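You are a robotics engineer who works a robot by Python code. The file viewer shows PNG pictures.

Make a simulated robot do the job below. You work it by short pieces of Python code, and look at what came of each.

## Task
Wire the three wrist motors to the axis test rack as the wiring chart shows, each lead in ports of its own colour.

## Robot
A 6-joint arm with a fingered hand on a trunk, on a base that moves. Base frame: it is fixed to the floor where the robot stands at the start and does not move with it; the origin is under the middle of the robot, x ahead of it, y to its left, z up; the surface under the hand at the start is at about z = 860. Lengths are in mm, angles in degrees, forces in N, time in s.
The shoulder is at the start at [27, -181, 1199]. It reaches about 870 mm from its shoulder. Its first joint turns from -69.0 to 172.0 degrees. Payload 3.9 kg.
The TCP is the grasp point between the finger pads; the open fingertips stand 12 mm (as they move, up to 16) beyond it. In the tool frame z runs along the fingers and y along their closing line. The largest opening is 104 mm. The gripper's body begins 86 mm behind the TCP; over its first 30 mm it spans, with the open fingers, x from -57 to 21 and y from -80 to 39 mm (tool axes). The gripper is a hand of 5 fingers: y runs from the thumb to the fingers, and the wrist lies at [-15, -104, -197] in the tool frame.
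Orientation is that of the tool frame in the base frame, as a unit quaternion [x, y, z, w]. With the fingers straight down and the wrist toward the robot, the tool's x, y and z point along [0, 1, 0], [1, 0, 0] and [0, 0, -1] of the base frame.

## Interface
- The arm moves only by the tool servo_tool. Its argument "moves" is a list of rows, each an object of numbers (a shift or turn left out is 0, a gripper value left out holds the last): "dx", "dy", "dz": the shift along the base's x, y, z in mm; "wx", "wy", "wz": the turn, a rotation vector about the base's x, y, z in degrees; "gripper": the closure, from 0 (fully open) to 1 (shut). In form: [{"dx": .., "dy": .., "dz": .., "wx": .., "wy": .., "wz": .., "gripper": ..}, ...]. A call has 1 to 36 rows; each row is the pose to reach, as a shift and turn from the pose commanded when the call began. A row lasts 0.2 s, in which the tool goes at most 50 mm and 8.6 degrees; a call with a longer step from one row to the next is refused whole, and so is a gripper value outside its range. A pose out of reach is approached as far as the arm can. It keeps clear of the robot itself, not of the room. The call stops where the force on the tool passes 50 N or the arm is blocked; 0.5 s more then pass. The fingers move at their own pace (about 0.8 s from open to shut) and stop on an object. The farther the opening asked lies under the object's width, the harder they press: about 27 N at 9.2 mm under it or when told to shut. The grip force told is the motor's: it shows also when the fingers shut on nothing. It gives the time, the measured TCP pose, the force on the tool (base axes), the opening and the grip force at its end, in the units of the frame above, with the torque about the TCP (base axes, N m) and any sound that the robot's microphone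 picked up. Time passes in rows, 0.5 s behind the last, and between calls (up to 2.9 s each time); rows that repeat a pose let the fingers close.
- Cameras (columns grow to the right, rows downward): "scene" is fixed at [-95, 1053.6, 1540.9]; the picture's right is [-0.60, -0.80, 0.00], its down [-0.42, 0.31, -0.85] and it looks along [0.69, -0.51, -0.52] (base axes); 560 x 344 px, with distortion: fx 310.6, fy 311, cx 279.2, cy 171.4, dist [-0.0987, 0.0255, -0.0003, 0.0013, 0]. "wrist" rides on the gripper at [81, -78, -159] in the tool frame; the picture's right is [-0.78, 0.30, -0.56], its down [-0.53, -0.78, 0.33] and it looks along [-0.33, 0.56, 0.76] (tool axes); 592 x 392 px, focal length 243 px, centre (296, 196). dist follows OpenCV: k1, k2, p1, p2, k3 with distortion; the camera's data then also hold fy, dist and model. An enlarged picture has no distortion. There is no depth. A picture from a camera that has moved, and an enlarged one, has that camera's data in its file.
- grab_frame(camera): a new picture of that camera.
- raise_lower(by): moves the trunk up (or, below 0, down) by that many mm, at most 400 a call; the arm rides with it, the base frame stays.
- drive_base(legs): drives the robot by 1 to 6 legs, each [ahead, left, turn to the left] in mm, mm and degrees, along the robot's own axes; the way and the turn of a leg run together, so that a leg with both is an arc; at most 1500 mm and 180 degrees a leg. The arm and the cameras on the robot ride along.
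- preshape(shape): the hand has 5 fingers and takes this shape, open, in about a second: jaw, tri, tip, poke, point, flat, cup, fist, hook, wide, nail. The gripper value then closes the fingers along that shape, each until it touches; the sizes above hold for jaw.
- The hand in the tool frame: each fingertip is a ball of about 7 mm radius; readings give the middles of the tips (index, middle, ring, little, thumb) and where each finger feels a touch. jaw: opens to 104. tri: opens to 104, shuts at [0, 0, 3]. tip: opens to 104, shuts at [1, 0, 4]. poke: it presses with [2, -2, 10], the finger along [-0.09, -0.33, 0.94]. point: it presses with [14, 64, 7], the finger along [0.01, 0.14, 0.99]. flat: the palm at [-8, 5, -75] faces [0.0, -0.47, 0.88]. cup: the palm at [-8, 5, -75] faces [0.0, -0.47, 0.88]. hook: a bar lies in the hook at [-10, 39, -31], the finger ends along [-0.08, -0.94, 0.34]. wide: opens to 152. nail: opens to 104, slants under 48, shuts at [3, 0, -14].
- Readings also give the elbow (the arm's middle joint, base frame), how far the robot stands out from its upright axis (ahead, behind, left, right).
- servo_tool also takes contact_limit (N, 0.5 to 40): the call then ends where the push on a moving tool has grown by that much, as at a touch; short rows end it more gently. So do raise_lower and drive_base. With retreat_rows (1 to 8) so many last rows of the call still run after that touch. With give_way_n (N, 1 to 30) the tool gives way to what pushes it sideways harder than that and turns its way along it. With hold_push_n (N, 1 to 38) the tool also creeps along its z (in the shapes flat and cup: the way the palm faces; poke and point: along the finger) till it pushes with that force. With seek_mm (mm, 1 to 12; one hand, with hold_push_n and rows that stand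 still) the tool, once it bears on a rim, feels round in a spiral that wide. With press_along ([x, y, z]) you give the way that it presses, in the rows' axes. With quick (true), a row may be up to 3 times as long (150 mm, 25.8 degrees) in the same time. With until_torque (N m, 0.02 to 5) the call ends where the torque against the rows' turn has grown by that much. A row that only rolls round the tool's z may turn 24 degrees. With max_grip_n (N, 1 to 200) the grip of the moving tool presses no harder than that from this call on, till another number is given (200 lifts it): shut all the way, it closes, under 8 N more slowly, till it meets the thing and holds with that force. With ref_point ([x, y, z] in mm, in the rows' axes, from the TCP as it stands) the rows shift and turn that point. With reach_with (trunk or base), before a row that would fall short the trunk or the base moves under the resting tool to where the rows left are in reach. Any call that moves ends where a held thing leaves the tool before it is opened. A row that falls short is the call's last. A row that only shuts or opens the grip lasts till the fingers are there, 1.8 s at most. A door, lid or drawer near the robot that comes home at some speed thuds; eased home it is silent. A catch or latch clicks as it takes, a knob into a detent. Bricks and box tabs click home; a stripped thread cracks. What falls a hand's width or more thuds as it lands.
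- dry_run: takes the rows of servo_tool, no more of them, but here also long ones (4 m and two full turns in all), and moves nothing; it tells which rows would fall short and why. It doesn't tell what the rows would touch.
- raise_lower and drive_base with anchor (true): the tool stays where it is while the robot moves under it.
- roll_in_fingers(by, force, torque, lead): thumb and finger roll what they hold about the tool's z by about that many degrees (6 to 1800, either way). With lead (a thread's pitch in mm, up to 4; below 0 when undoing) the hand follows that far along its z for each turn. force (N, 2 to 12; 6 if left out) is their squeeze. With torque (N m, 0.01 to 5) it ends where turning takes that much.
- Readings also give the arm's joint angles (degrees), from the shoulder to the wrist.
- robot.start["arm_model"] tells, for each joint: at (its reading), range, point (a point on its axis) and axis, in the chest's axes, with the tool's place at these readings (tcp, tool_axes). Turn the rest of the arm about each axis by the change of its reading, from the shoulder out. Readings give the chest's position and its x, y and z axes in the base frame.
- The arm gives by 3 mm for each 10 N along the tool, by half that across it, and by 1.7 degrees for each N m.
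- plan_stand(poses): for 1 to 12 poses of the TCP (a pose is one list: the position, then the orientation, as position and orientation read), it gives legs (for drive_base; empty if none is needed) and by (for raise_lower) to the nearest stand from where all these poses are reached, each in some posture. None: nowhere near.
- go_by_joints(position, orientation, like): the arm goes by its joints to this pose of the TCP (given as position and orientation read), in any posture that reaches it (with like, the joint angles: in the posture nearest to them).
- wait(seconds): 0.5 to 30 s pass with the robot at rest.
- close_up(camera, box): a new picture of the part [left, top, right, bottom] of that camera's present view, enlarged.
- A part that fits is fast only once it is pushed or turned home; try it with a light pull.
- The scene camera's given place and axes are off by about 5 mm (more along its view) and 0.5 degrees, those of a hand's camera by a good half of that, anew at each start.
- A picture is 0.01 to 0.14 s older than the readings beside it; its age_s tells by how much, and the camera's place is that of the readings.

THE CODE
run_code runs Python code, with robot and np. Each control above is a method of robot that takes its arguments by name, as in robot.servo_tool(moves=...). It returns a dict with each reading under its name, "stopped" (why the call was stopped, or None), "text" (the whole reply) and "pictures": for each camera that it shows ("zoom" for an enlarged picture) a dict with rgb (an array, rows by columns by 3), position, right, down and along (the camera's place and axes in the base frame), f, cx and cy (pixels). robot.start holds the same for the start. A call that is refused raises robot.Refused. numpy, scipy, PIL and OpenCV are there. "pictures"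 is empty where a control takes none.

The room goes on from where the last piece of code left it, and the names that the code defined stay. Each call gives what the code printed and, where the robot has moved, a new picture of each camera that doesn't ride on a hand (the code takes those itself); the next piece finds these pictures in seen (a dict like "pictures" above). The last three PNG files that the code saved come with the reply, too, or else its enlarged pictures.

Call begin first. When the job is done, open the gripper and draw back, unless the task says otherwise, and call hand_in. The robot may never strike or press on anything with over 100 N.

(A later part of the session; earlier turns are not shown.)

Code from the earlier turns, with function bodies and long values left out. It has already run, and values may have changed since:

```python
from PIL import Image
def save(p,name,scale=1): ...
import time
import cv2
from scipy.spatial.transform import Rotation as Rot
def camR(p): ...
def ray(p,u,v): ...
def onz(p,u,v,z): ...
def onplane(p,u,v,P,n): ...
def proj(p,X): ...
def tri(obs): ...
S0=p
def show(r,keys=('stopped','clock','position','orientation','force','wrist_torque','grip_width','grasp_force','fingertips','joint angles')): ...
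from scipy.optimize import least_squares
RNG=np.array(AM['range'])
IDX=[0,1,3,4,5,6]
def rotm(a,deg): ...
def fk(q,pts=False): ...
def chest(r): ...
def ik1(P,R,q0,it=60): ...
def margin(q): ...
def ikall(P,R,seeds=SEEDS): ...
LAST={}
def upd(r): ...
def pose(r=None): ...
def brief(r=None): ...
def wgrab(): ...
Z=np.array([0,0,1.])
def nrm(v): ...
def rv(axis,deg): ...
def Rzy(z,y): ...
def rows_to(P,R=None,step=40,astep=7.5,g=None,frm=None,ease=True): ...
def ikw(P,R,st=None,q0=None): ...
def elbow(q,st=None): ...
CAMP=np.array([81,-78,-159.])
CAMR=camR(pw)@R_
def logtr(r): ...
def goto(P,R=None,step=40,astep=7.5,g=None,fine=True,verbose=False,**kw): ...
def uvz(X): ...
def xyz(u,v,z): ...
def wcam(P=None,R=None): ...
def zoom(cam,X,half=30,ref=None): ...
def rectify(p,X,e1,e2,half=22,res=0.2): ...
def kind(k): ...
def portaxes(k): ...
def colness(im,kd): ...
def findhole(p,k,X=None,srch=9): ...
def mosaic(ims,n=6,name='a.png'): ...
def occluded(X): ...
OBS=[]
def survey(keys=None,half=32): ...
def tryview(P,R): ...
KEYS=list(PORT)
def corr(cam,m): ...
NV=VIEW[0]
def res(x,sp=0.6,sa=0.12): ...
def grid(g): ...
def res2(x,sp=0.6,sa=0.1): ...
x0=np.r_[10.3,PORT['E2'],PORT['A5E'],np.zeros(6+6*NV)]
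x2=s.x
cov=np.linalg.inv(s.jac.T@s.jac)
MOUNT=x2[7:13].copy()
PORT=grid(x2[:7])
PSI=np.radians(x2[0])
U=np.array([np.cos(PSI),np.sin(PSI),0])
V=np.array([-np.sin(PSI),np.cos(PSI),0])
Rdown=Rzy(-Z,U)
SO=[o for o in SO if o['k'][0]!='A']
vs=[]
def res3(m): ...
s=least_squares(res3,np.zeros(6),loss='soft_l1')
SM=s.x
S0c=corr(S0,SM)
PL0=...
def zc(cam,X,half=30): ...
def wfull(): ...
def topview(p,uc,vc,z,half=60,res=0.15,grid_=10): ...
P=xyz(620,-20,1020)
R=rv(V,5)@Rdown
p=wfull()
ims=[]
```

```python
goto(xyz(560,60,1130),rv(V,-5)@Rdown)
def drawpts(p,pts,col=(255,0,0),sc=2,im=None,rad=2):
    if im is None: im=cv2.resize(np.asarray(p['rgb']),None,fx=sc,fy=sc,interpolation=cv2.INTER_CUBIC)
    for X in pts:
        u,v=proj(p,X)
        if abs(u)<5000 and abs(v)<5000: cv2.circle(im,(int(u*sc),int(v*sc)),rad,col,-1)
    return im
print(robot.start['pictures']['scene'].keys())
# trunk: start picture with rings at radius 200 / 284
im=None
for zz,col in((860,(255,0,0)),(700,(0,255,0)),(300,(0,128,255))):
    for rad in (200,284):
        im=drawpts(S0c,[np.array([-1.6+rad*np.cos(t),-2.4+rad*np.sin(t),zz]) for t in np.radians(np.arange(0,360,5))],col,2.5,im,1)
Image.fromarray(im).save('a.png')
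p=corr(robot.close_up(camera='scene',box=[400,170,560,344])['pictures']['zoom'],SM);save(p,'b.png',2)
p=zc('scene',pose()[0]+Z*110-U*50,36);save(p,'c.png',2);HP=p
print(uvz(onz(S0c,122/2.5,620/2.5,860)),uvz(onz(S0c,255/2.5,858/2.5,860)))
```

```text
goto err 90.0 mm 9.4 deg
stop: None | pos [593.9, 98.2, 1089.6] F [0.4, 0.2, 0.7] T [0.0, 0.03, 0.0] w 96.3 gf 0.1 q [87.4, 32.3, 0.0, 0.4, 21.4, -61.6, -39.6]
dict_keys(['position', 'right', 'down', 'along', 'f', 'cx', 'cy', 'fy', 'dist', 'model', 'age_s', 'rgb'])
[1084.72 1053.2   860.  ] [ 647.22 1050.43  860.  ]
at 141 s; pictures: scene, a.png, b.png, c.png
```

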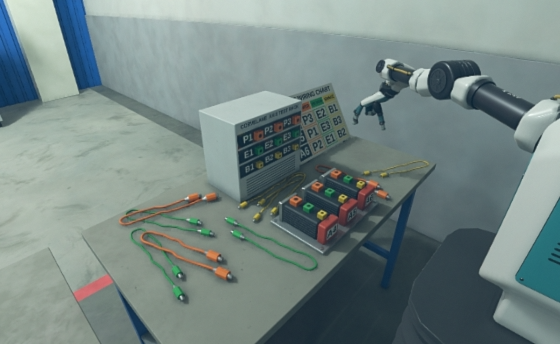

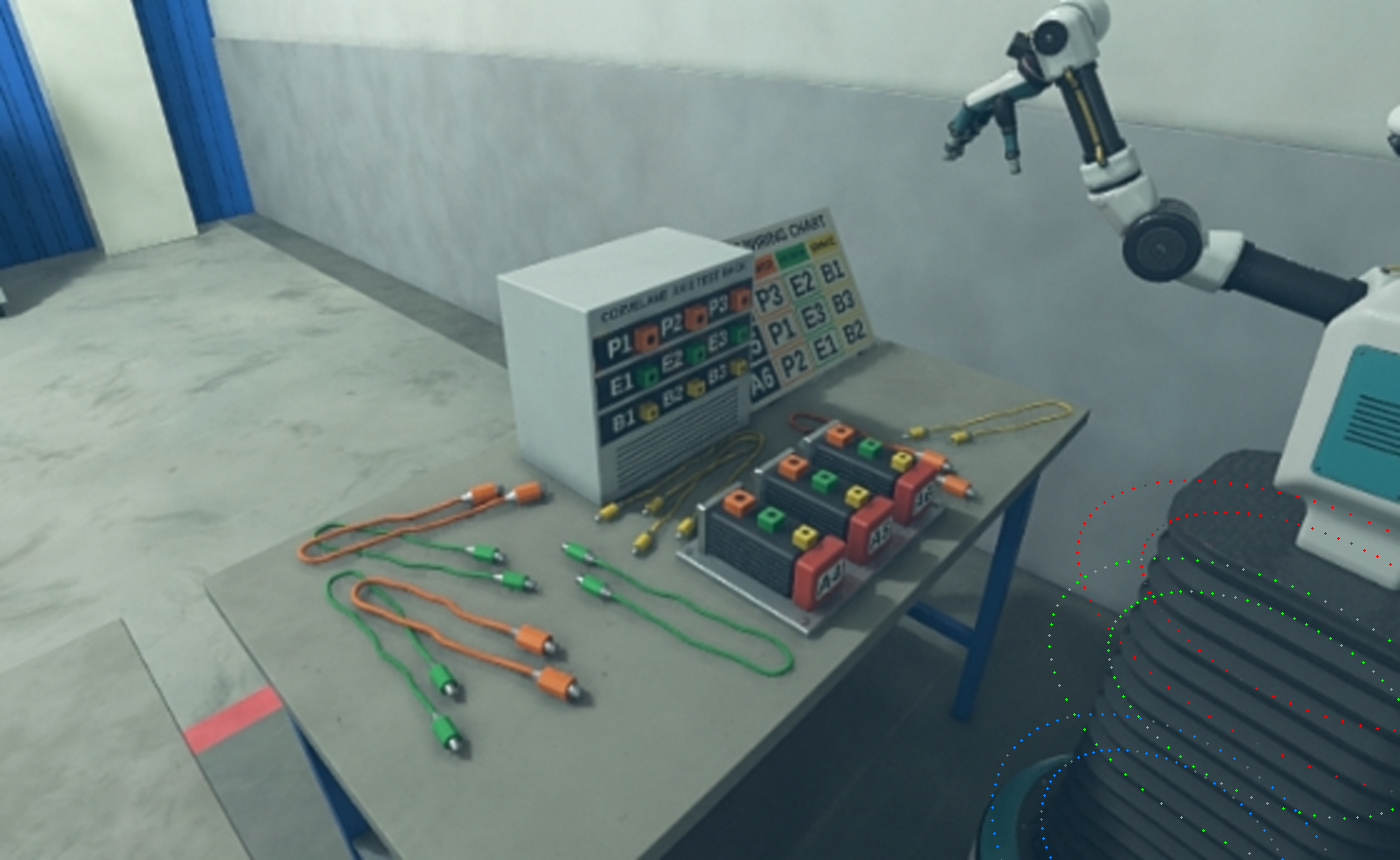

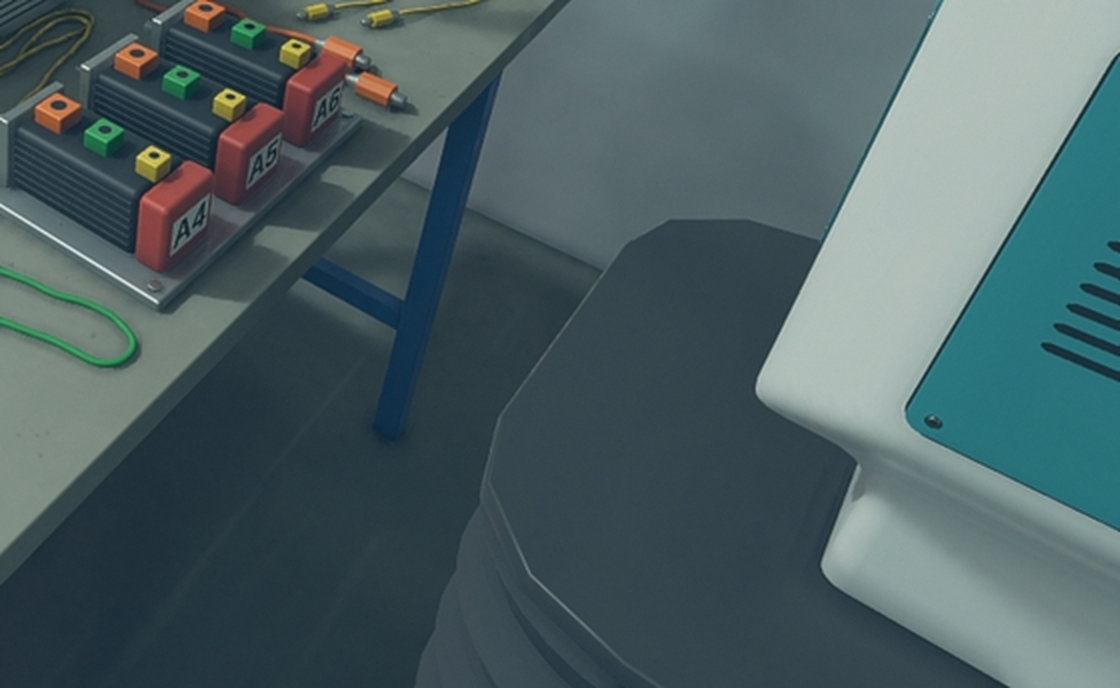

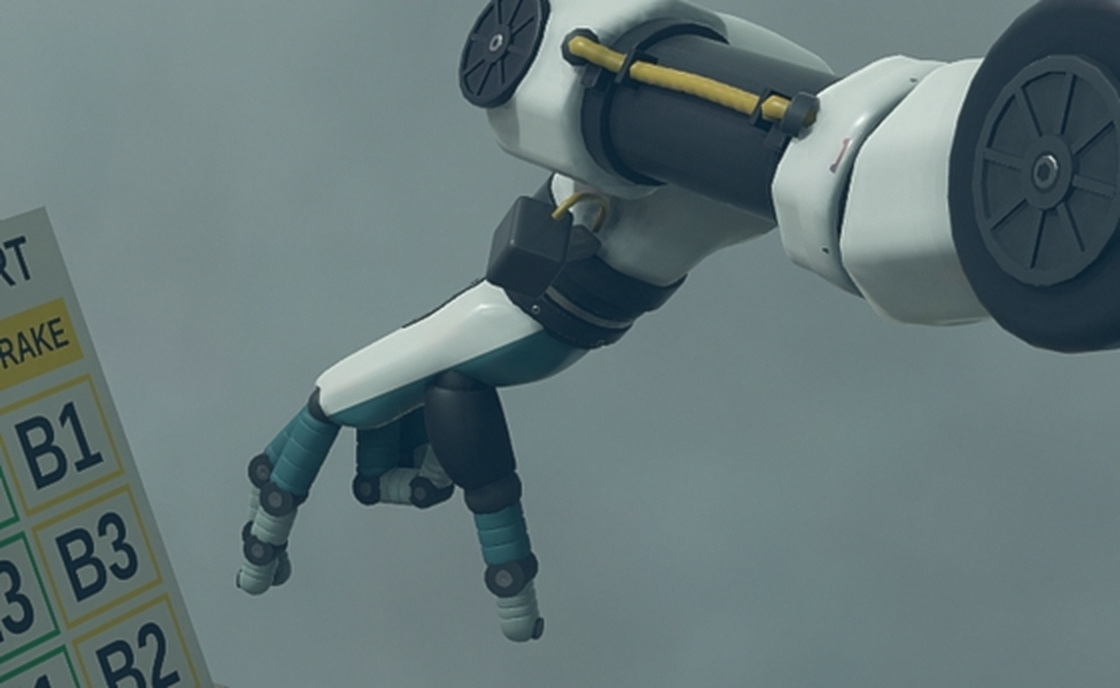

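```python
def quat(R): return Rot.from_matrix(R).as_quat().tolist()
def fkw(q,st=None):
    c,C=chest(st or LAST);p,R=fk(q);return c+C@p,C@R
P=xyz(560,80,1150);R=rv(V,-5)@Rdown
q,e=ikw(P,R,q0=[45,45,0,70,40,-80,-10]);print(q,e)
q0=np.array(LAST['joint angles'])
for s in np.linspace(0,1,6): print(uvz(fkw(q0+(q-q0)*s)[0]))
r=upd(robot.go_by_joints(position=P.tolist(),orientation=quat(R),like=q.tolist()));brief()
import shutil;print(shutil.which('gcc'),shutil.which('cc'));import os;print(os.cpu_count())
```

```text
[ 39.33  40.99   0.    89.5   41.89 -86.96  -1.6 ] 0.009450164002217933
[ 598.35   -8.79 1091.56]
[ 607.21  -30.66 1105.18]
[ 608.69  -33.5  1121.75]
[ 602.68  -15.18 1137.26]
[ 587.46   23.77 1147.64]
[ 559.96   80.03 1150.  ]
stop: None | pos [535.3, 176.6, 1149.7] F [0.3, -0.7, -0.4] T [0.03, 0.0, -0.04] w 96.3 gf 0.1 q [39.3, 41.5, 0.0, 90.5, 42.3, -87.6, -0.8]
None None
2
at 147 s; pictures: scene
```

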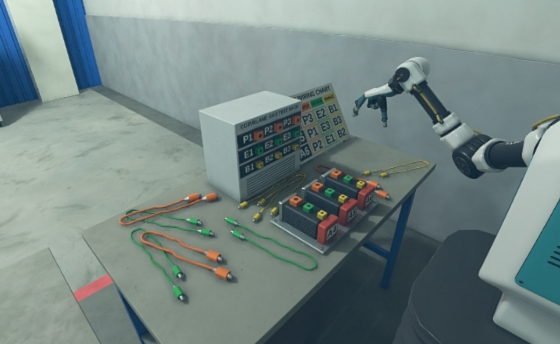

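```python
_,_,PS0,AS0=fk(np.zeros(7),True);TP0,TR0=fk(np.zeros(7));AS0=AS0/np.linalg.norm(AS0,axis=1)[:,None]
def skew(a): return np.array([[0,-a[2],a[1]],[a[2],0,-a[0]],[-a[1],a[0],0]])
KS=[skew(a) for a in AS0];K2=[k@k for k in KS]
LO=RNG[IDX,0].copy();HI=RNG[IDX,1].copy();LO[2]=22
def bfk(Q):
    N=len(Q);R=np.tile(np.eye(3),(N,1,1));t=np.zeros((N,3));Ps=[];As=[];Fr=[];th=np.radians(Q)
    for i in range(6):
        Ps.append(R@PS0[i]+t);As.append(R@AS0[i])
        Ri=np.eye(3)+np.sin(th[:,i])[:,None,None]*KS[i]+(1-np.cos(th[:,i]))[:,None,None]*K2[i]
        t=t+np.einsum('nij,nj->ni',R,PS0[i]-Ri@PS0[i]);R=R@Ri;Fr.append((R,t))
    return R@TP0+t,R@TR0,np.stack(Ps,1),np.stack(As,1),Fr
def bik(P,R,Q0,it=30):
    Q=np.array(Q0,float).copy();act=np.arange(len(Q));err=np.full(len(Q),1e9)
    for k in range(it):
        p,Rr,Ps,As,_=bfk(Q[act])
        e=np.c_[P[act]-p,200*Rot.from_matrix(R[act]@Rr.transpose(0,2,1)).as_rotvec()]
        en=np.linalg.norm(e,axis=1);err[act]=en;m=en>0.2
        if not m.any():break
        act=act[m];e=e[m];p=p[m];Ps=Ps[m];As=As[m]
        Jt=np.concatenate([np.cross(As,p[:,None]-Ps),200*As],2)
        dq=np.degrees(np.linalg.solve(Jt@Jt.transpose(0,2,1)+30*np.eye(6),(Jt@e[...,None]))[...,0])
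        dq*=np.minimum(1,25/np.abs(dq).max(1))[:,None]
        Q[act]=np.clip(Q[act]+dq,LO,HI)
    return Q,err
def bmargin(Q): return np.minimum(Q-LO,HI-Q).min(-1)
def q6(q): return np.array(q,float)[IDX]
def q7(q): return np.insert(np.array(q,float),2,0)
def seg(a,b,r0,r1=None,n=None):
    a=np.array(a,float);b=np.array(b,float);r1=r1 or r0;n=n or int(np.linalg.norm(b-a)/(0.9*min(r0,r1)))+2
    return [np.r_[a+(b-a)*s,r0+(r1-r0)*s] for s in np.linspace(0,1,n)]
ARM={1:np.array(seg([37,-180,-100],[45,-180,-270],50)+seg([68,-160,-330],[68,-200,-330],66,n=2)),
     2:np.array(seg([45,-180,-390],[38,-180,-440],50)),
     3:np.array(seg([38,-180,-470],[38,-180,-600],38)+[[38,-178,-633,42]]),
     4:np.array(seg([38,-242,-590],[38,-242,-690],42))}
def handsph(w=30,shape='tri'):
    h=w/2+7;S=[]
    xs=(9,-9) if shape=='tri' else (1,)
    for x,kx in zip(xs,(10,-11)):
        S+=seg([x,h,4],[x,h+3,-16],7,8,3)+seg([x,h+7,-28],[(x+kx)/2,h*0.6+22,-42],8.5,9.5,2)+seg([kx,h*0.4+25,-56],[kx,28,-84],10,11,3)
    S+=seg([0,-h,3],[0,-h-3,-20],7.5,9.5,3)+seg([2,-h*0.75-12,-34],[4,-h*0.5-22,-54],10,12,2)+seg([5,-h*0.3-28,-72],[5,-36,-100],17,18,3)
    for x in ((-28,-46) if shape=='tri' else (-10,-28,-46)):
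        S+=seg([x,26,-86],[x,24,-46],10,9,4)+seg([x*0.9,8,-47],[x*0.85,-7,-58],8.5,8,2)
    for x in (5,-18,-40): S+=seg([x,18,-98],[x*0.7-4,-45,-138],17,22,4)
    S+=[[-15,-68,-158,38],[-15,-90,-180,40]]
    S+=[np.r_[CAMP-12*CAMR[2]+[4,0,0],27],[50,-85,-172,20]]
    return np.array(S,float)
def spheres(Q,c,C,w=30,shape='tri'):
    p,R,Ps,As,Fr=bfk(Q);out=[];rad=[]
    for i,S in ARM.items():
        Ri,t=Fr[i];out.append(np.einsum('nij,kj->nki',Ri,S[:,:3])+t[:,None]);rad.append(S[:,3])
    X=np.concatenate(out,1)
    if C.ndim==2: return X@C.T+c,np.concatenate(rad)
    return np.einsum('nij,nkj->nki',C,X)+c[:,None],np.concatenate(rad)
def overlay(p,X,rad,sc=2,col=(255,255,0),im=None):
    if im is None: im=cv2.resize(np.asarray(p['rgb']),None,fx=sc,fy=sc,interpolation=cv2.INTER_CUBIC)
    for x,r_ in zip(X,rad):
        d=(x-p['position'])@p['along']
        if d<30: continue
        u,v=proj(p,x);cv2.circle(im,(int(u*sc),int(v*sc)),int(r_*p['f']/d*sc),col,1)
    return im
upd(robot.servo_tool(moves=[{'gripper':0.7}]*3))
P_,R_=pose();c,C=chest(LAST);X,rad=spheres(q6(LAST['joint angles'])[None],c,C);H=handsph(LAST['grip_width'])
p=zc('scene',P_+Z*40-U*150,65);im=overlay(p,X[0],rad);im=overlay(p,P_+H[:,:3]@R_.T,H[:,3],im=im,col=(255,0,0));Image.fromarray(im).save('a.png')
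p=zc('scene',P_+Z*90-U*40,32);im=overlay(p,P_+H[:,:3]@R_.T,H[:,3],col=(255,0,0));Image.fromarray(im).save('b.png')
p=wfull();im=overlay(p,P_+H[:-4,:3]@R_.T,H[:-4,3],col=(255,0,0));Image.fromarray(im).save('c.png');print(LAST['fingertips'],LAST['grip_width'])
```

```text
[[9.0, 22.0, 4.1], [-9.4, 23.6, 3.6], [-25.6, -6.6, -54.9], [-37.3, -8.3, -61.1], [-0.8, -23.4, 2.7]] 30.9
at 151 s; pictures: scene, a.png, b.png, c.png
```

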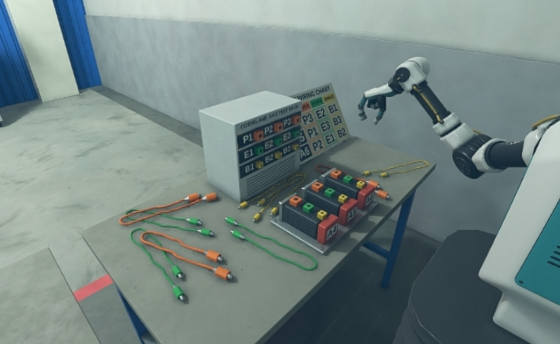

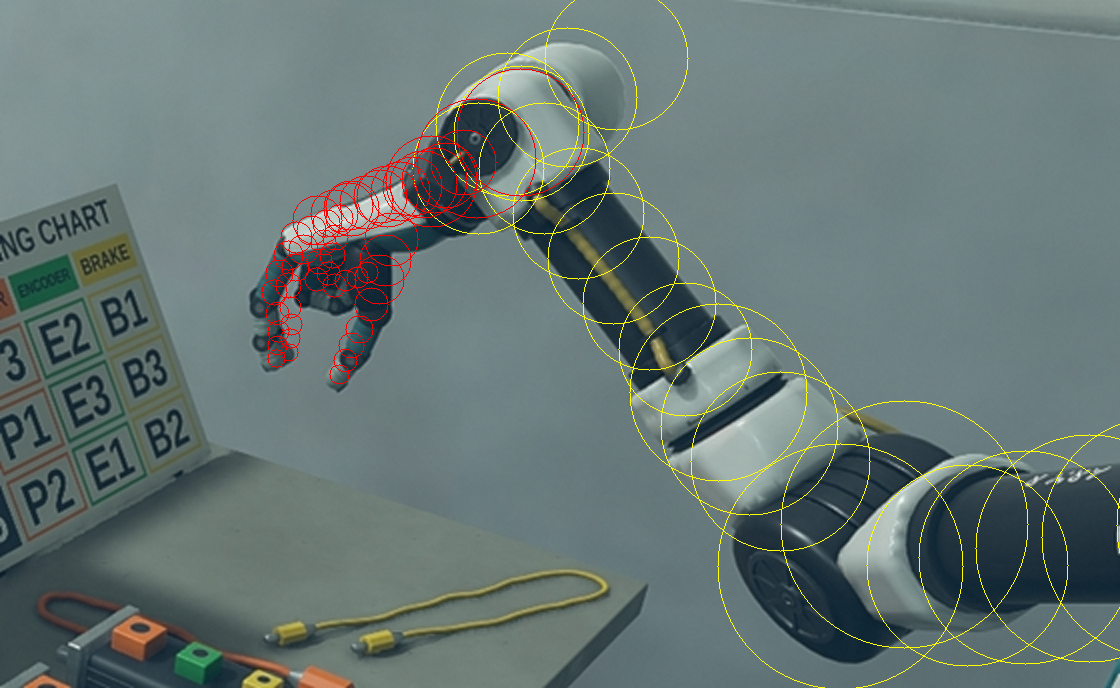

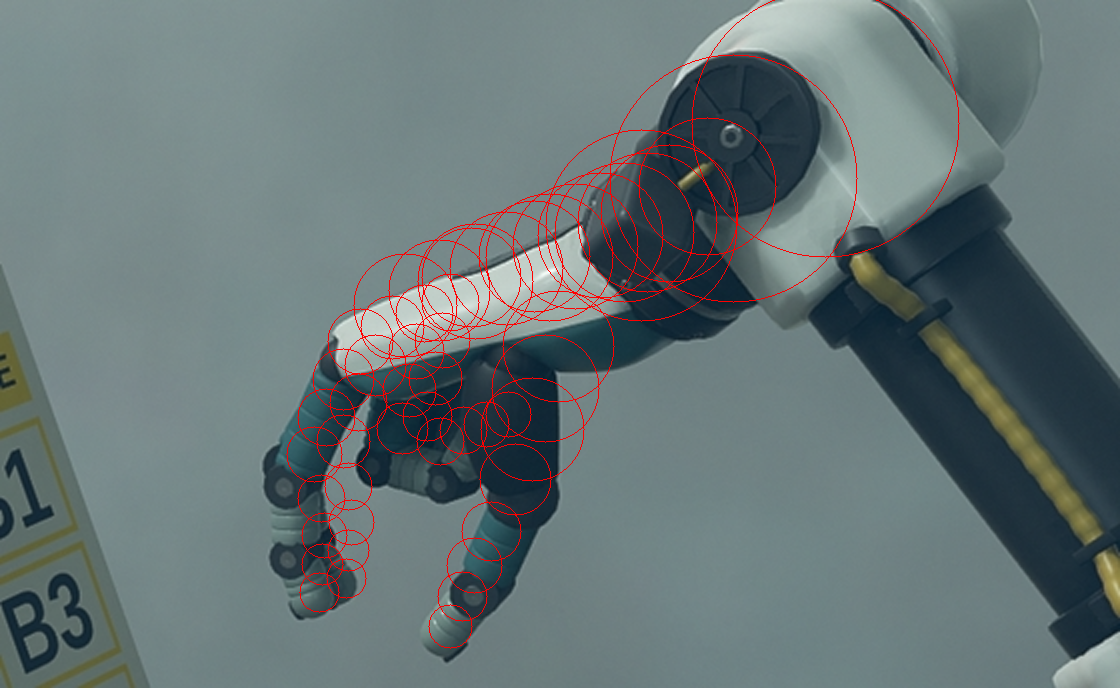

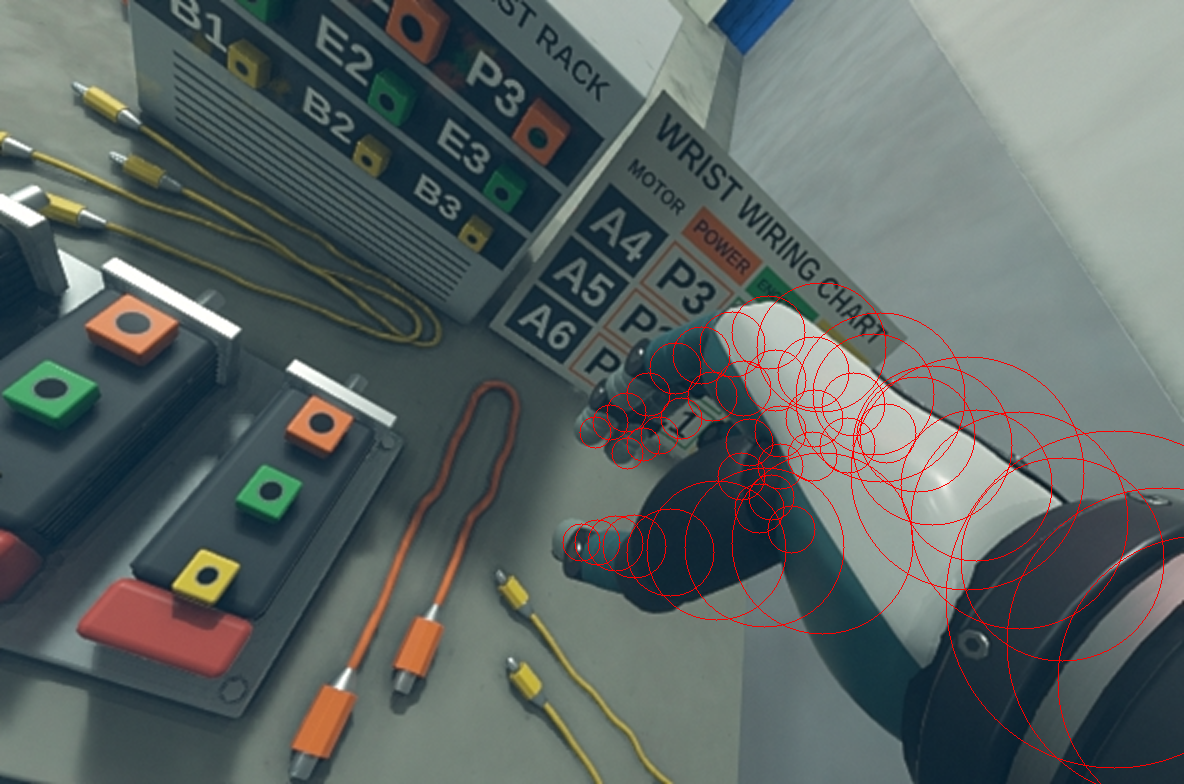

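```python
def handsph(w=30,shape='tri'):
    h=w/2+7;S=[]
    xs=(9,-9) if shape=='tri' else (1,)
    for x,kx in zip(xs,(11,-11)):
        S+=seg([x,h,4],[x,h+9,-10],7,8.5,3)+seg([x,h*0.9+14,-23],[(x+kx)/2,h*0.65+25,-37],8,9.5,2)+seg([kx,h*0.45+27,-52],[kx,26,-80],10,11,3)
    S+=seg([0,-h,3],[1,-h-10,-14],7.5,9.5,3)+seg([3,-h*0.8-18,-30],[6,-h*0.55-28,-48],10,12,2)+seg([8,-h*0.3-31,-66],[8,-34,-95],17,17,3)
    for x in ((-28,-47) if shape=='tri' else (-10,-28,-47)):
        S+=seg([x,24,-82],[x,24,-42],10,9,4)+seg([x*0.9,8,-42],[x*0.85,-7,-56],8.5,8,2)
    for x in (6,-18,-41): S+=seg([x,14,-90],[x*0.7-4,-48,-124],17,23,4)
    S+=[[-15,-70,-155,39],[-15,-90,-180,40]]
    S+=[np.r_[CAMP-10*CAMR[2]+[4,0,0],27],[50,-85,-172,20]]
    return np.array(S,float)
ARM[4]=np.array(seg([38,-242,-605],[38,-242,-690],42))
MU=np.array([U,V,Z])
PW={'P':15,'E':12.5,'B':10.5};BW={'P':24,'E':19,'B':15};BL={'P':36,'E':30,'B':24}
def pdir(k): return -Z if k[0]=='A' else U
BOX={'table':([398,-342,820],[1086,950,860]),'table2':([398,1050,820],[1086,2000,860]),'rack':([826,133,860],[1022,470,1167]),'plate':([451,131,860],[669,472,868]),'chart':([850,-260,860],[960,133,1150]),'chart2':([825,-260,860],[960,133,900])}
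for m in '456':
    v=uvz(PORT['A%sE'%m])[1];BOX['m'+m]=([460,v-35,860],[636,v+35,940]);BOX['f'+m]=([628,v-39,860],[640,v+39,946]);BOX['s'+m]=([640,v-6,895],[667,v+6,910])
for k in KEYS:
    u,v,z=uvz(PORT[k]);h=PW[kind(k)]
    BOX[k]=([u-h,v-h,930],[u+h,v+h,z]) if k[0]=='A' else ([u,v-h,z-h],[830,v+h,z+h])
DONE={}
def boxes(done=None,skip=()):
    B=dict(BOX)
    for k in (DONE if done is None else done):
        u,v,z=uvz(PORT[k]);h=BW[kind(k)]/2;L=BL[kind(k)]+14
        B['plug'+k]=([u-h,v-h,z],[u+h,v+h,z+L]) if k[0]=='A' else ([u-L,v-h,z-h],[u,v+h,z+h])
    B={k:b for k,b in B.items() if k not in skip}
    return list(B),np.array([b[0] for b in B.values()],float),np.array([b[1] for b in B.values()],float)
def clear(X,rad,B,who=False):
    names,lo,hi=B;Y=(X@MU.T).astype(np.float32);best=np.full(Y.shape[:-1],1e9,np.float32);arg=np.zeros(Y.shape[:-1],int)
    for i in range(len(lo)):
        d=np.maximum(lo[i].astype(np.float32)-Y,Y-hi[i].astype(np.float32));dd=np.linalg.norm(np.maximum(d,0),axis=-1)+np.minimum(d.max(-1),0)
        if who: arg[dd<best]=i
        best=np.minimum(best,dd)
    best=best-rad
    if who:
        j=np.unravel_index(best.argmin(),best.shape);return round(float(best[j]),1),names[arg[j]],int(j[-1])
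    return best.min(-1)
def Rgrasp(d,a,th,s):
    t=np.radians(th);d=nrm(d);a=nrm(a-d*(a@d));z=np.sin(t)*d+np.cos(t)*a;x=s*(np.cos(t)*d-np.sin(t)*a);return np.c_[x,np.cross(z,x),z]
def appr(k,phi): return rv(Z,phi)@U if k[0]=='A' else rv(U,phi)@(-Z)
def chestm(ub,vb,hd,zc_):
    dz=np.clip(1358-zc_,0,None);pitch=3.7*(dz/157)**2;fx=-26+17*(dz/157)**2
    Rh=rv(Z,np.degrees(PSI)+hd);return xyz(ub,vb,0)+Rh@np.array([fx,-4.5,zc_]),Rh@rv([0,1,0],pitch)
S6=np.array([[40,25,80,d,e,f] for d in(-110,0,110) for e in(-60,60) for f in (-100,0,100)],float)
def solve(P,R,stands,B,seeds=S6):
    cs=np.array([chestm(*s)[0] for s in stands]);Cs=np.array([chestm(*s)[1] for s in stands])
    Pl=np.einsum('nji,nj->ni',Cs,P-cs);Rl=Cs.transpose(0,2,1)@R
    ok=np.where(np.linalg.norm(Pl+Rl@np.array([-15,-104,-197.])-PS0[1],axis=1)<700)[0]
    if len(ok)==0: return []
    I=np.repeat(ok,len(seeds));Q,e=bik(Pl[I],Rl[I],np.tile(seeds,(len(ok),1)),25);m=e<0.5;I=I[m];Q=Q[m]
    if len(I)==0: return []
    _,un=np.unique(np.c_[I,np.round(Q/6)],axis=0,return_index=True);I=I[un];Q=Q[un]
    X,rad=spheres(Q,cs[I],Cs[I]);cl=clear(X,rad,B);mg=bmargin(Q)
    return [(stands[i],q,m_,c_) for i,q,m_,c_ in zip(I,Q,mg,cl)]
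np.set_printoptions(precision=0)
stands=[(ub,vb,hd,zc_) for ub in(10,130) for vb in(300,450,600,750) for hd in(-25,0,25) for zc_ in (1345,1230)]
t=time.time()
for k in ('A5E','E2'):
  B=boxes([],skip=(k,));kd=kind(k)
  for s in (1,-1):
   for th in (15,40):
    for phi in (-90,-45,0,45,90):
        d=pdir(k);R=Rgrasp(d,appr(k,phi),th,s);P=PORT[k]-d*(BL[kd]*0.6);H=handsph(BW[kd])
        hc=clear(P+H[:,:3]@R.T,H[:,3],B,True)
        sol=[x for x in solve(P,R,stands,B) if x[3]>15 and x[2]>8]
        best=max(sol,key=lambda x:min(x[2],x[3]/2)) if sol else None
        print(k,s,th,phi,hc,len(set(x[0] for x in sol)),best and (best[0],best[1],round(best[2]),round(best[3])))
print(time.time()-t)
```

```text
A5E 1 15 -90 (6.8, 'm4', 50) 21 ((10, 450, 25, 1230), array([ 15.,  -4., 117., 104.,  86., 147.]), 19, 33)
A5E 1 15 -45 (12.6, 'A5B', 20) 19 ((130, 750, -25, 1230), array([   9.,   28.,  105., -131.,   33.,   81.]), 33, 63)
A5E 1 15 0 (17.4, 'm5', 0) 31 ((10, 600, 0, 1345), array([   1.,   36.,   98.,   96.,  -38., -142.]), 30, 58)
A5E 1 15 45 (7.7, 'A5B', 3) 20 ((130, 300, 25, 1345), array([ -22.,   43.,  122.,  108.,  -39., -153.]), 19, 34)
A5E 1 15 90 (2.8, 'f6', 50) 2 ((130, 300, 25, 1230), array([  12.,   46.,  106.,  129.,  -95., -151.]), 20, 31)
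A5E 1 40 -90 (12.5, 'A5P', 2) 15 ((10, 750, 25, 1345), array([-24.,  57., 101.,  -9., -73.,  37.]), 42, 82)
A5E 1 40 -45 (17.6, 'm5', 0) 16 ((10, 750, 0, 1345), array([  5.,  33.,  97.,  28., -42., -57.]), 47, 100)
A5E 1 40 0 (17.6, 'm5', 0) 29 ((10, 750, 0, 1230), array([  20.,   60.,   88.,  103.,  -65., -113.]), 50, 97)
A5E 1 40 45 (13.9, 'A5B', 2) 18 ((10, 450, 25, 1230), array([-15.,  78.,  90., -38.,  60.,  24.]), 51, 85)
A5E 1 40 90 (15.4, 'A5B', 2) 3 ((130, 450, 25, 1230), array([-38., 103.,  93., -23.,  81., -15.]), 28, 84)
A5E -1 15 -90 (-11.7, 'A4E', 45) 0 None
A5E -1 15 -45 (-9.4, 'm5', 33) 0 None
A5E -1 15 0 (-11.0, 'A5B', 34) 18 ((10, 600, 0, 1230), array([  4.,  15., 122., 144.,  64., -56.]), 20, 39)
A5E -1 15 45 (-0.3, 'm5', 34) 28 ((10, 600, 0, 1230), array([  -1.,   51.,  100., -132.,   15.,  -96.]), 32, 45)
A5E -1 15 90 (-11.7, 'A6E', 45) 0 None
A5E -1 40 -90 (15.4, 'A5B', 10) 0 None
A5E -1 40 -45 (9.9, 'A5B', 33) 9 ((130, 750, 0, 1345), array([  8.,   7.,  89., -52., -93., 146.]), 22, 62)
A5E -1 40 0 (4.1, 'A5B', 34) 16 ((10, 750, 0, 1230), array([ 15.,  24., 106., -18., -76., 110.]), 38, 78)
A5E -1 40 45 (17.6, 'm5', 8) 19 ((10, 750, 0, 1345), array([  3.,  41.,  89.,  43., -34.,  61.]), 55, 85)
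A5E -1 40 90 (12.5, 'A5P', 10) 26 ((10, 300, 25, 1230), array([   4.,   53.,  110., -120.,   44., -123.]), 34, 63)
E2 1 15 -90 (-33.1, 'rack', 50) 1 ((130, 600, 0, 1230), array([ 55.,  -8.,  31.,  47.,  88., -80.]), 9, 22)
E2 1 15 -45 (-30.9, 'rack', 50) 10 ((130, 750, 25, 1345), array([ 23.,  34.,  54., -52., -83., 107.]), 32, 39)
E2 1 15 0 (17.5, 'P2', 21) 12 ((130, 750, 25, 1230), array([-21., 106.,  89.,  66., -75., 132.]), 40, 51)
E2 1 15 45 (11.0, 'P2', 21) 10 ((130, 600, 25, 1230), array([-17., 112.,  87., 115., -58., 121.]), 35, 53)
E2 1 15 90 (-9.1, 'chart', 50) 11 ((130, 300, 25, 1230), array([ 29.,  42., 100.,  79., -81., 146.]), 26, 36)
E2 1 40 -90 (-15.8, 'f4', 49) 0 None
E2 1 40 -45 (14.9, 'P2', 2) 17 ((130, 750, 0, 1345), array([ 32.,  15.,  70., 113.,  55., -79.]), 38, 78)
E2 1 40 0 (19.6, 'rack', 0) 21 ((130, 750, 0, 1345), array([ 39.,  16.,  62., -24., -63., 102.]), 39, 91)
E2 1 40 45 (19.6, 'rack', 0) 18 ((130, 600, 25, 1345), array([ -12.,   83.,   79., -104.,   47.,  -44.]), 54, 95)
E2 1 40 90 (19.6, 'rack', 0) 19 ((130, 450, 25, 1345), array([ -1.,  57.,  76., -78.,  44., -59.]), 54, 84)
E2 -1 15 -90 (-14.7, 'E1', 44) 0 None
E2 -1 15 -45 (-10.6, 'P1', 44) 9 ((130, 750, 25, 1345), array([ 33.,  52.,  62.,  36., -93., -98.]), 22, 28)
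E2 -1 15 0 (-15.5, 'P2', 34) 10 ((130, 450, 0, 1345), array([ 62.,   4.,  45.,  40., -93., -92.]), 22, 26)
E2 -1 15 45 (-10.6, 'P3', 45) 6 ((130, 450, 25, 1230), array([ 28.,  62.,  70., 133., -74., -83.]), 31, 18)
E2 -1 15 90 (-14.7, 'E3', 44) 0 None
E2 -1 40 -90 (16.4, 'E1', 32) 17 ((130, 750, 25, 1230), array([-24.,  95., 101.,  32., -72., -69.]), 42, 63)
E2 -1 40 -45 (16.4, 'P1', 32) 18 ((130, 750, 25, 1345), array([ -9.,  82.,  62., -92.,  47.,  60.]), 40, 81)
E2 -1 40 0 (3.7, 'P2', 33) 19 ((10, 450, 25, 1345), array([ 41.,  37.,  63.,  62., -68., -96.]), 41, 76)
E2 -1 40 45 (6.1, 'P2', 33) 15 ((10, 300, 25, 1230), array([ 41.,  35.,  72.,  97., -50., -85.]), 50, 65)
E2 -1 40 90 (-20.6, 'A6P', 50) 0 None
3.9620425701141357
at 151 s; pictures: none, as the robot has not moved
```

```python
def detJ(Q):
    p,R,Ps,As,_=bfk(Q);J=np.concatenate([np.cross(As,p[:,None]-Ps)/300,As],2);return np.linalg.det(J),np.linalg.svd(J,compute_uv=False)[:,-1]
def curstand():
    x,y,h=LAST['robot x, y, heading'];u,v,_=uvz([x,y,0]);return (u,v,h-np.degrees(PSI),LAST['chest position'][2])
def selfclear(Q,w=30):
    X,rad=spheres(Q,np.zeros(3),np.eye(3));X=X[:,3:];rad=rad[3:]
    p,R,_,_,_=bfk(Q);H=handsph(w)[[0,8,16,-4,-2]];X=np.concatenate([X,np.einsum('nij,kj->nki',R,H[:,:3])+p[:,None]],1);rad=np.r_[rad,H[:,3]]
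    best=np.full(len(Q),1e9)
    for lo,hi in (([-120,-125,-300],[115,125,60]),([-100,-100,60],[130,100,330]),([-200,-200,-1200],[225,200,-290])):
        d=np.maximum(np.array(lo)-X,X-np.array(hi));best=np.minimum(best,(np.linalg.norm(np.maximum(d,0),axis=-1)-rad).min(1))
    return best
def pathinfo(Qs,cC,B,w=30,shape='tri',extra=None):
    c,C=cC;X,rad=spheres(Qs,c,C);p,R,_,_,_=bfk(Qs);Pw=p@C.T+c;Rw=C@R;H=handsph(w,shape)
    if extra is not None: H=np.vstack([H,extra])
    XH=np.einsum('nij,kj->nki',Rw,H[:,:3])+Pw[:,None];d,sv=detJ(Qs)
    return dict(arm=clear(X,rad,B),hand=clear(XH,H[:,3],B),self=selfclear(Qs),det=d,sv=sv,P=Pw,R=Rw,mg=bmargin(Qs))
def lin(a,b,step=4):
    n=int(np.abs(np.array(b)-a).max()/step)+2;return np.array(a)+np.linspace(0,1,n)[:,None]*(np.array(b)-a)
def cartQ(q,cC,P1,R1,n=None):
    c,C=cC;p,R,_,_,_=bfk(np.array(q)[None]);p0=p[0];R0_=R[0];p1=C.T@(P1-c);R1=C.T@R1;w=Rot.from_matrix(R1@R0_.T).as_rotvec()
    n=n or int(max(np.linalg.norm(p1-p0)/25,np.degrees(np.linalg.norm(w))/6))+1;Qs=[np.array(q,float)]
    for s in np.linspace(0,1,n+1)[1:]:
        Q,e=bik((p0+(p1-p0)*s)[None],(Rot.from_rotvec(w*s).as_matrix()@R0_)[None],Qs[-1][None],20)
        if e[0]>1 or np.abs(Q[0]-Qs[-1]).max()>25: return None
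        Qs.append(Q[0])
    return np.array(Qs)
SHAPE=['tri'];HELD=[None]
def mv(P,R=None,hc=8,ac=12,skip=(),force=False,**kw):
    R=pose()[1] if R is None else R;P=np.array(P,float);cC=chest(LAST)
    Qs=cartQ(q6(LAST['joint angles']),cC,P,R)
    if Qs is None: raise RuntimeError('no straight path')
    I=pathinfo(Qs,cC,boxes(skip=skip),LAST['grip_width'],LAST['shape'] if LAST['shape']=='tri' else 'tip',HELD[0])
    if not force and (I['hand'][1:].min()<min(hc,I['hand'][0]-4) or I['arm'][1:].min()<min(ac,I['arm'][0]-4)): raise RuntimeError('clearance hand %.0f arm %.0f'%(I['hand'].min(),I['arm'].min()))
    return goto(P,R,**kw)
p=zc('wrist',xyz(588,-25,868),40);q_=zc('scene',xyz(588,-25,868),20)
mosaic([topview(p,588,-25,867.5,35,0.1),cv2.resize(q_['rgb'],(1120,688))],name='a.png');YA=(p,q_)
print(curstand())
```

```text
(np.float64(9.811620463386062), np.float64(565.1074164297283), np.float64(-1.3086937420369313), 1336.1)
at 151 s; pictures: none, as the robot has not moved
```

View /workdir/runs/start0/a.png

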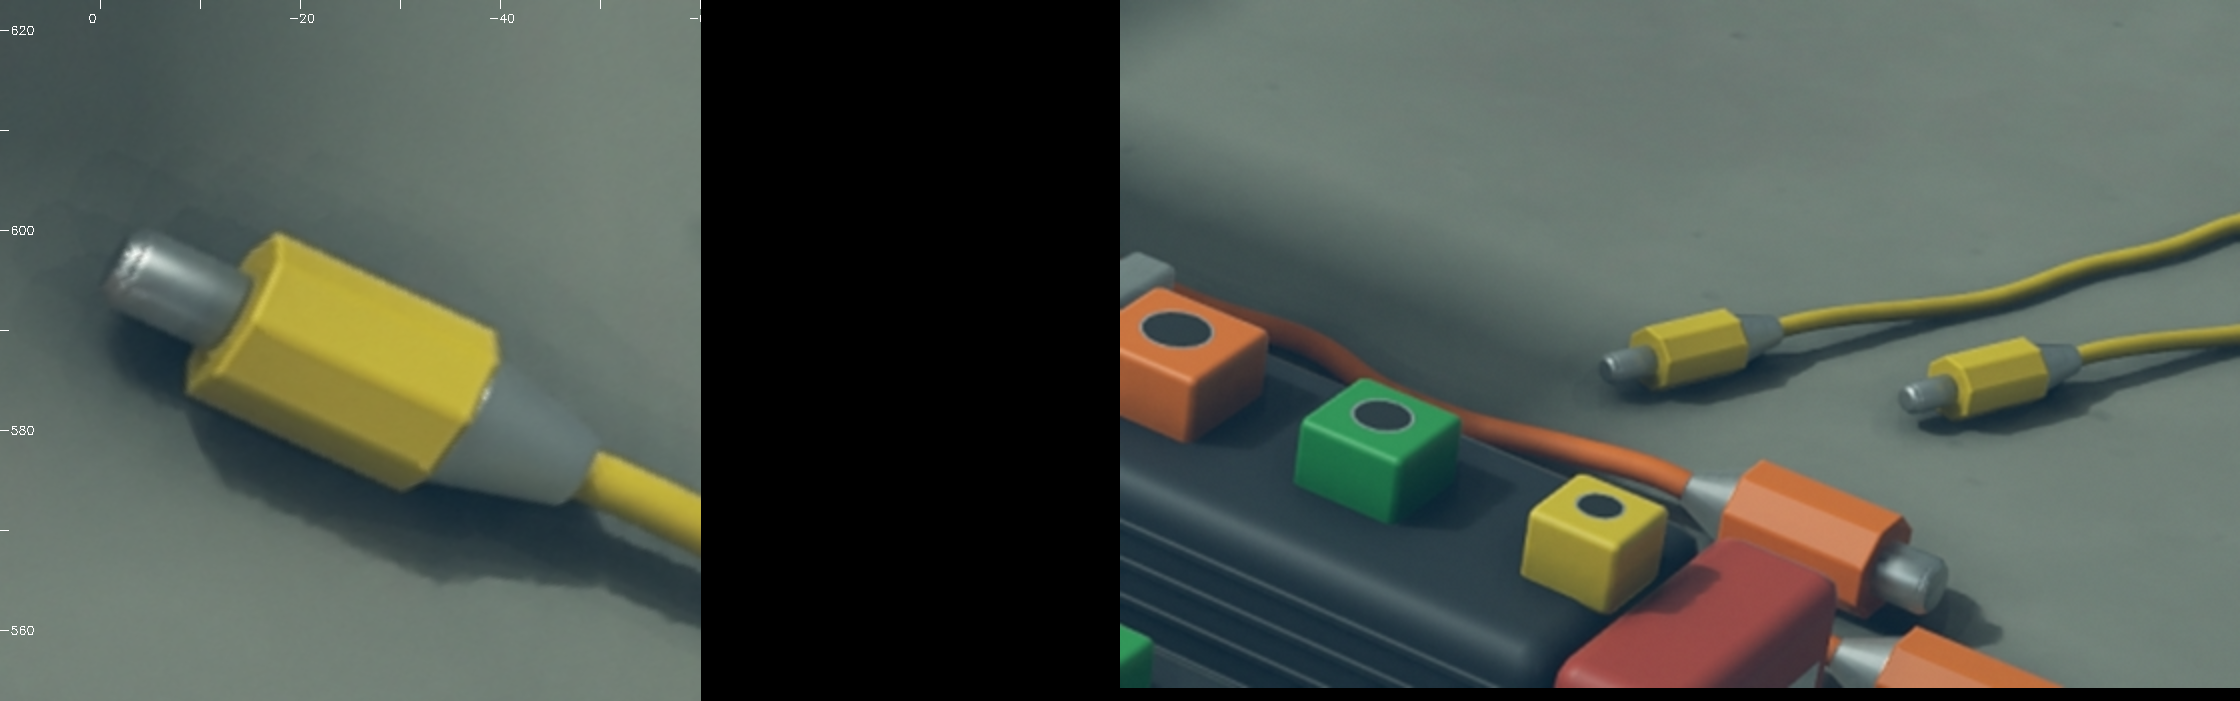

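```python
np.set_printoptions(precision=1)
PINR={'P':7,'E':5.5,'B':4};CABR={'P':3.5,'E':2.75,'B':2};PINL=14.;CONEL=14.
def cmask(rgb,kd):
    im=cv2.GaussianBlur(np.asarray(rgb).astype(np.float32),(0,0),0.8);s=im.sum(-1)+20;a=(im[...,0]-im[...,1])/s;b=(im[...,1]-im[...,2])/s;cl=lambda x:np.clip(x,0,1)
    if kd=='B': return cl((b-0.07)/0.11)*cl((a+0.16)/0.05)*cl((0.16-a)/0.04)
    if kd=='E': return cl((b-0.05)/0.08)*cl((-a-0.13)/0.12)
    return cl((a-0.04)/0.14)*cl((b-0.01)/0.04)
def plugparts(kd,dims=None):
    w,L=dims or (BW[kd],BL[kd]);t=np.radians(22.5+45*np.arange(8));r=w/2/np.cos(np.pi/8)-0.1;t2=np.radians(np.arange(0,360,20))
    ring=lambda x,r,t:np.c_[np.full(len(t),x),r*np.cos(t),r*np.sin(t)]
    return dict(body=np.vstack([ring(L/2,r,t),ring(-L/2,r,t)]),pin=np.vstack([ring(L/2,PINR[kd],t2),ring(L/2+PINL-1.5,PINR[kd],t2),ring(L/2+PINL,PINR[kd]-1.5,t2)]),cone=np.vstack([ring(-L/2,w*0.43,t2),ring(-L/2-CONEL,CABR[kd]*1.35,t2)]))
def hull(p,X):
    uv=proj(p,X);h=cv2.convexHull(uv.astype(np.float32),returnPoints=False)[:,0];return uv[h]
def sdpoly(H,px):
    e=np.roll(H,-1,0)-H;l=np.linalg.norm(e,axis=1);k=l>1e-3;n=np.c_[e[k,1],-e[k,0]]/l[k,None];H=H[k]
    if ((H.mean(0)-H[0])@n[0])>0:n=-n
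    return (px@n.T-(H*n).sum(1)).max(1)
def fitplug(views,kd,c0,Rp0,prior=(6,6,6,20,20,20),occ=None,dims=None,fitdims=False,zfix=None,anneal=(2.5,1.0,0.4,0.2)):
    c=np.array(c0,float);Rp=np.array(Rp0);parts=plugparts(kd,dims);x=np.zeros(8);prior=np.array(list(prior)+([1,2] if fitdims else [1e-3,1e-3]),float)
    d0=np.array(dims or (BW[kd],BL[kd]),float)
    def st(x): return c+Rp@x[:3],Rp@Rot.from_rotvec(np.radians(x[3:6])).as_matrix()
    masks=[cmask(p['rgb'],kd) for p in views]
    for sg in anneal:
        D=[];cc,RR=st(x)
        for vi,(p,m) in enumerate(zip(views,masks)):
            k=p['f']/((cc-p['position'])@p['along']);Hh,Ww=m.shape;stp=max(1,int(k*max(sg,0.35)*0.8));sp=max(sg*k,0.7)
            yy,xx=np.mgrid[0:Hh:stp,0:Ww:stp];px=np.c_[xx.ravel(),yy.ravel()]+0.5
            sd=sdpoly(hull(p,cc+parts['body']@RR.T),px);sel=sd<(3*sg+1)*k;px=px[sel];ii=(px-0.5).astype(int)
            valid=np.ones(m.shape,np.float32)
            if occ is not None and occ[vi] is not None:
                for o in occ[vi]:
                    dd=(o[:3]-p['position'])@p['along']
                    if dd>20:
                        u,v=proj(p,o[:3]);cv2.circle(valid,(int(u),int(v)),int(o[3]*p['f']/dd),0,-1)
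                valid=np.maximum(valid,(m>0.9).astype(np.float32))
            cab=hull(p,cc+np.array([[-BL[kd]/2-xx_,a*(CABR[kd]+e_),b*(CABR[kd]+e_)] for xx_,e_ in((CONEL-1,1),(CONEL+25,8)) for a in(-1,1) for b in(-1,1)])@RR.T)
            cv2.fillConvexPoly(valid,cab.astype(np.int32),0)
            vb=cv2.GaussianBlur(valid,(0,0),sp)+1e-4;mb=cv2.GaussianBlur(m*valid,(0,0),sp)/vb
            D.append((p,px,mb[ii[:,1],ii[:,0]],valid[ii[:,1],ii[:,0]]*vb[ii[:,1],ii[:,0]]**2*(stp/k)*np.sqrt(min(1,k/5))/np.sqrt(sg),np.hypot(sp,0.8)))
        def rf(x):
            cc,RR=st(x);pp=plugparts(kd,tuple(d0+x[6:8]));out=[]
            for p,px,mv_,wt,sp in D:
                sig=lambda H:1/(1+np.exp(np.clip(1.7*sdpoly(H,px)/sp,-30,30)))
                S=sig(hull(p,cc+pp['body']@RR.T));ax=(p['position']-cc)@RR[:,0]
                if ax>BL[kd]/2:S=S*(1-sig(hull(p,cc+pp['pin']@RR.T)))
                elif ax<-BL[kd]/2:S=S*(1-sig(hull(p,cc+pp['cone']@RR.T)))
                e=S-mv_;e=e/np.sqrt(1+(e/0.6)**2);out.append(e*wt*2)
            if zfix is not None: out.append([(cc[2]-zfix[0])/zfix[1]])
            return np.r_[np.concatenate(out),x/prior]
        s=least_squares(rf,x,x_scale=np.minimum(prior,[1,1,1,4,4,4,1,1]),diff_step=None,max_nfev=25);x=s.x
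    cc,RR=st(x);sd=np.sqrt(np.diag(np.linalg.inv(s.jac.T@s.jac)))
    return dict(c=cc,R=RR,x=x,sd=sd[:6],cost=s.cost,dims=d0+x[6:8],kd=kd)
def drawplug(p,F,size=380,half=36,col=(255,255,255),extra=()):
    cc,RR,kd=F['c'],F['R'],F['kd'];k=p['f']/((cc-p['position'])@p['along']);u,v=proj(p,cc);sc=size/(2*half*k)
    M=np.array([[sc,0,size/2-(u-0.5)*sc],[0,sc,size/2-(v-0.5)*sc]]);im=cv2.warpAffine(np.asarray(p['rgb']),M,(size,size),flags=cv2.INTER_CUBIC)
    T=lambda H:((H-[u,v])*sc+size/2)
    for nme,X in plugparts(kd).items():
        cv2.polylines(im,[(T(hull(p,cc+X@RR.T))*8).astype(np.int32)],True,col if nme=='body' else (255,0,255),1,cv2.LINE_AA,3)
    for X,cl in extra:
        cv2.polylines(im,[(T(np.atleast_2d(proj(p,X)))*8).astype(np.int32)],True,cl,1,cv2.LINE_AA,3)
    return im
def Rlying(az): d=np.cos(np.radians(az))*U+np.sin(np.radians(az))*V; return np.c_[d,np.cross(Z,d),Z]
def azel(d): return round(float(np.degrees(np.arctan2(d@V,d@U))),1),round(float(np.degrees(np.arcsin(d[2]))),1)
ims=[];t=time.time()
F=fitplug(list(YA),'B',xyz(587,-25,867.5),Rlying(65),fitdims=True);print(uvz(F['c']),azel(F['R'][:,0]),F['x'],F['sd'],F['dims'],F['cost'],time.time()-t);ims+=[drawplug(p,F) for p in YA];FY5=F
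vs=[zc('wrist',xyz(521,38,872),40),zc('scene',xyz(521,38,872),20)]
F=fitplug(vs,'P',xyz(521,38,872),Rlying(180),fitdims=True);print(uvz(F['c']),azel(F['R'][:,0]),F['x'],F['sd'],F['dims'],F['cost']);ims+=[drawplug(p,F) for p in vs]
vs=[zc('scene',xyz(698,597,870),20)]
F=fitplug(vs,'E',xyz(698,597,869.5),Rlying(15),fitdims=True,zfix=(869,0.3));print(uvz(F['c']),azel(F['R'][:,0]),F['x'],F['sd'],F['dims'],F['cost']);ims+=[drawplug(p,F) for p in vs]
mosaic(ims,n=3)
```

```text
[587.3 -24.2 867.9] (65.0, -2.2) [ 0.9  0.   0.4 -6.7  2.2  0.1 -0.4 -0.1] [0.1 0.1 0.2 0.4 0.8 0.5] [14.6 23.9] 76.95432380168411 2.5838265419006348
[519.6  39.7 872.7] (-179.3, -2.6) [ 1.4 -1.7  0.7 10.4  2.7  0.5  0.3 -0.7] [0.  0.1 0.2 0.1 0.4 0.2] [24.3 35.3] 296.1613016938147
[695.8 596.4 869. ] (16.7, 8.0) [-2.2  0.  -0.5 -6.7 -8.1  1.2 -0.2 -3.1] [0.3 0.3 0.3 3.  1.1 0.9] [18.8 26.9] 16.40869199770635
at 151 s; pictures: a.png
```

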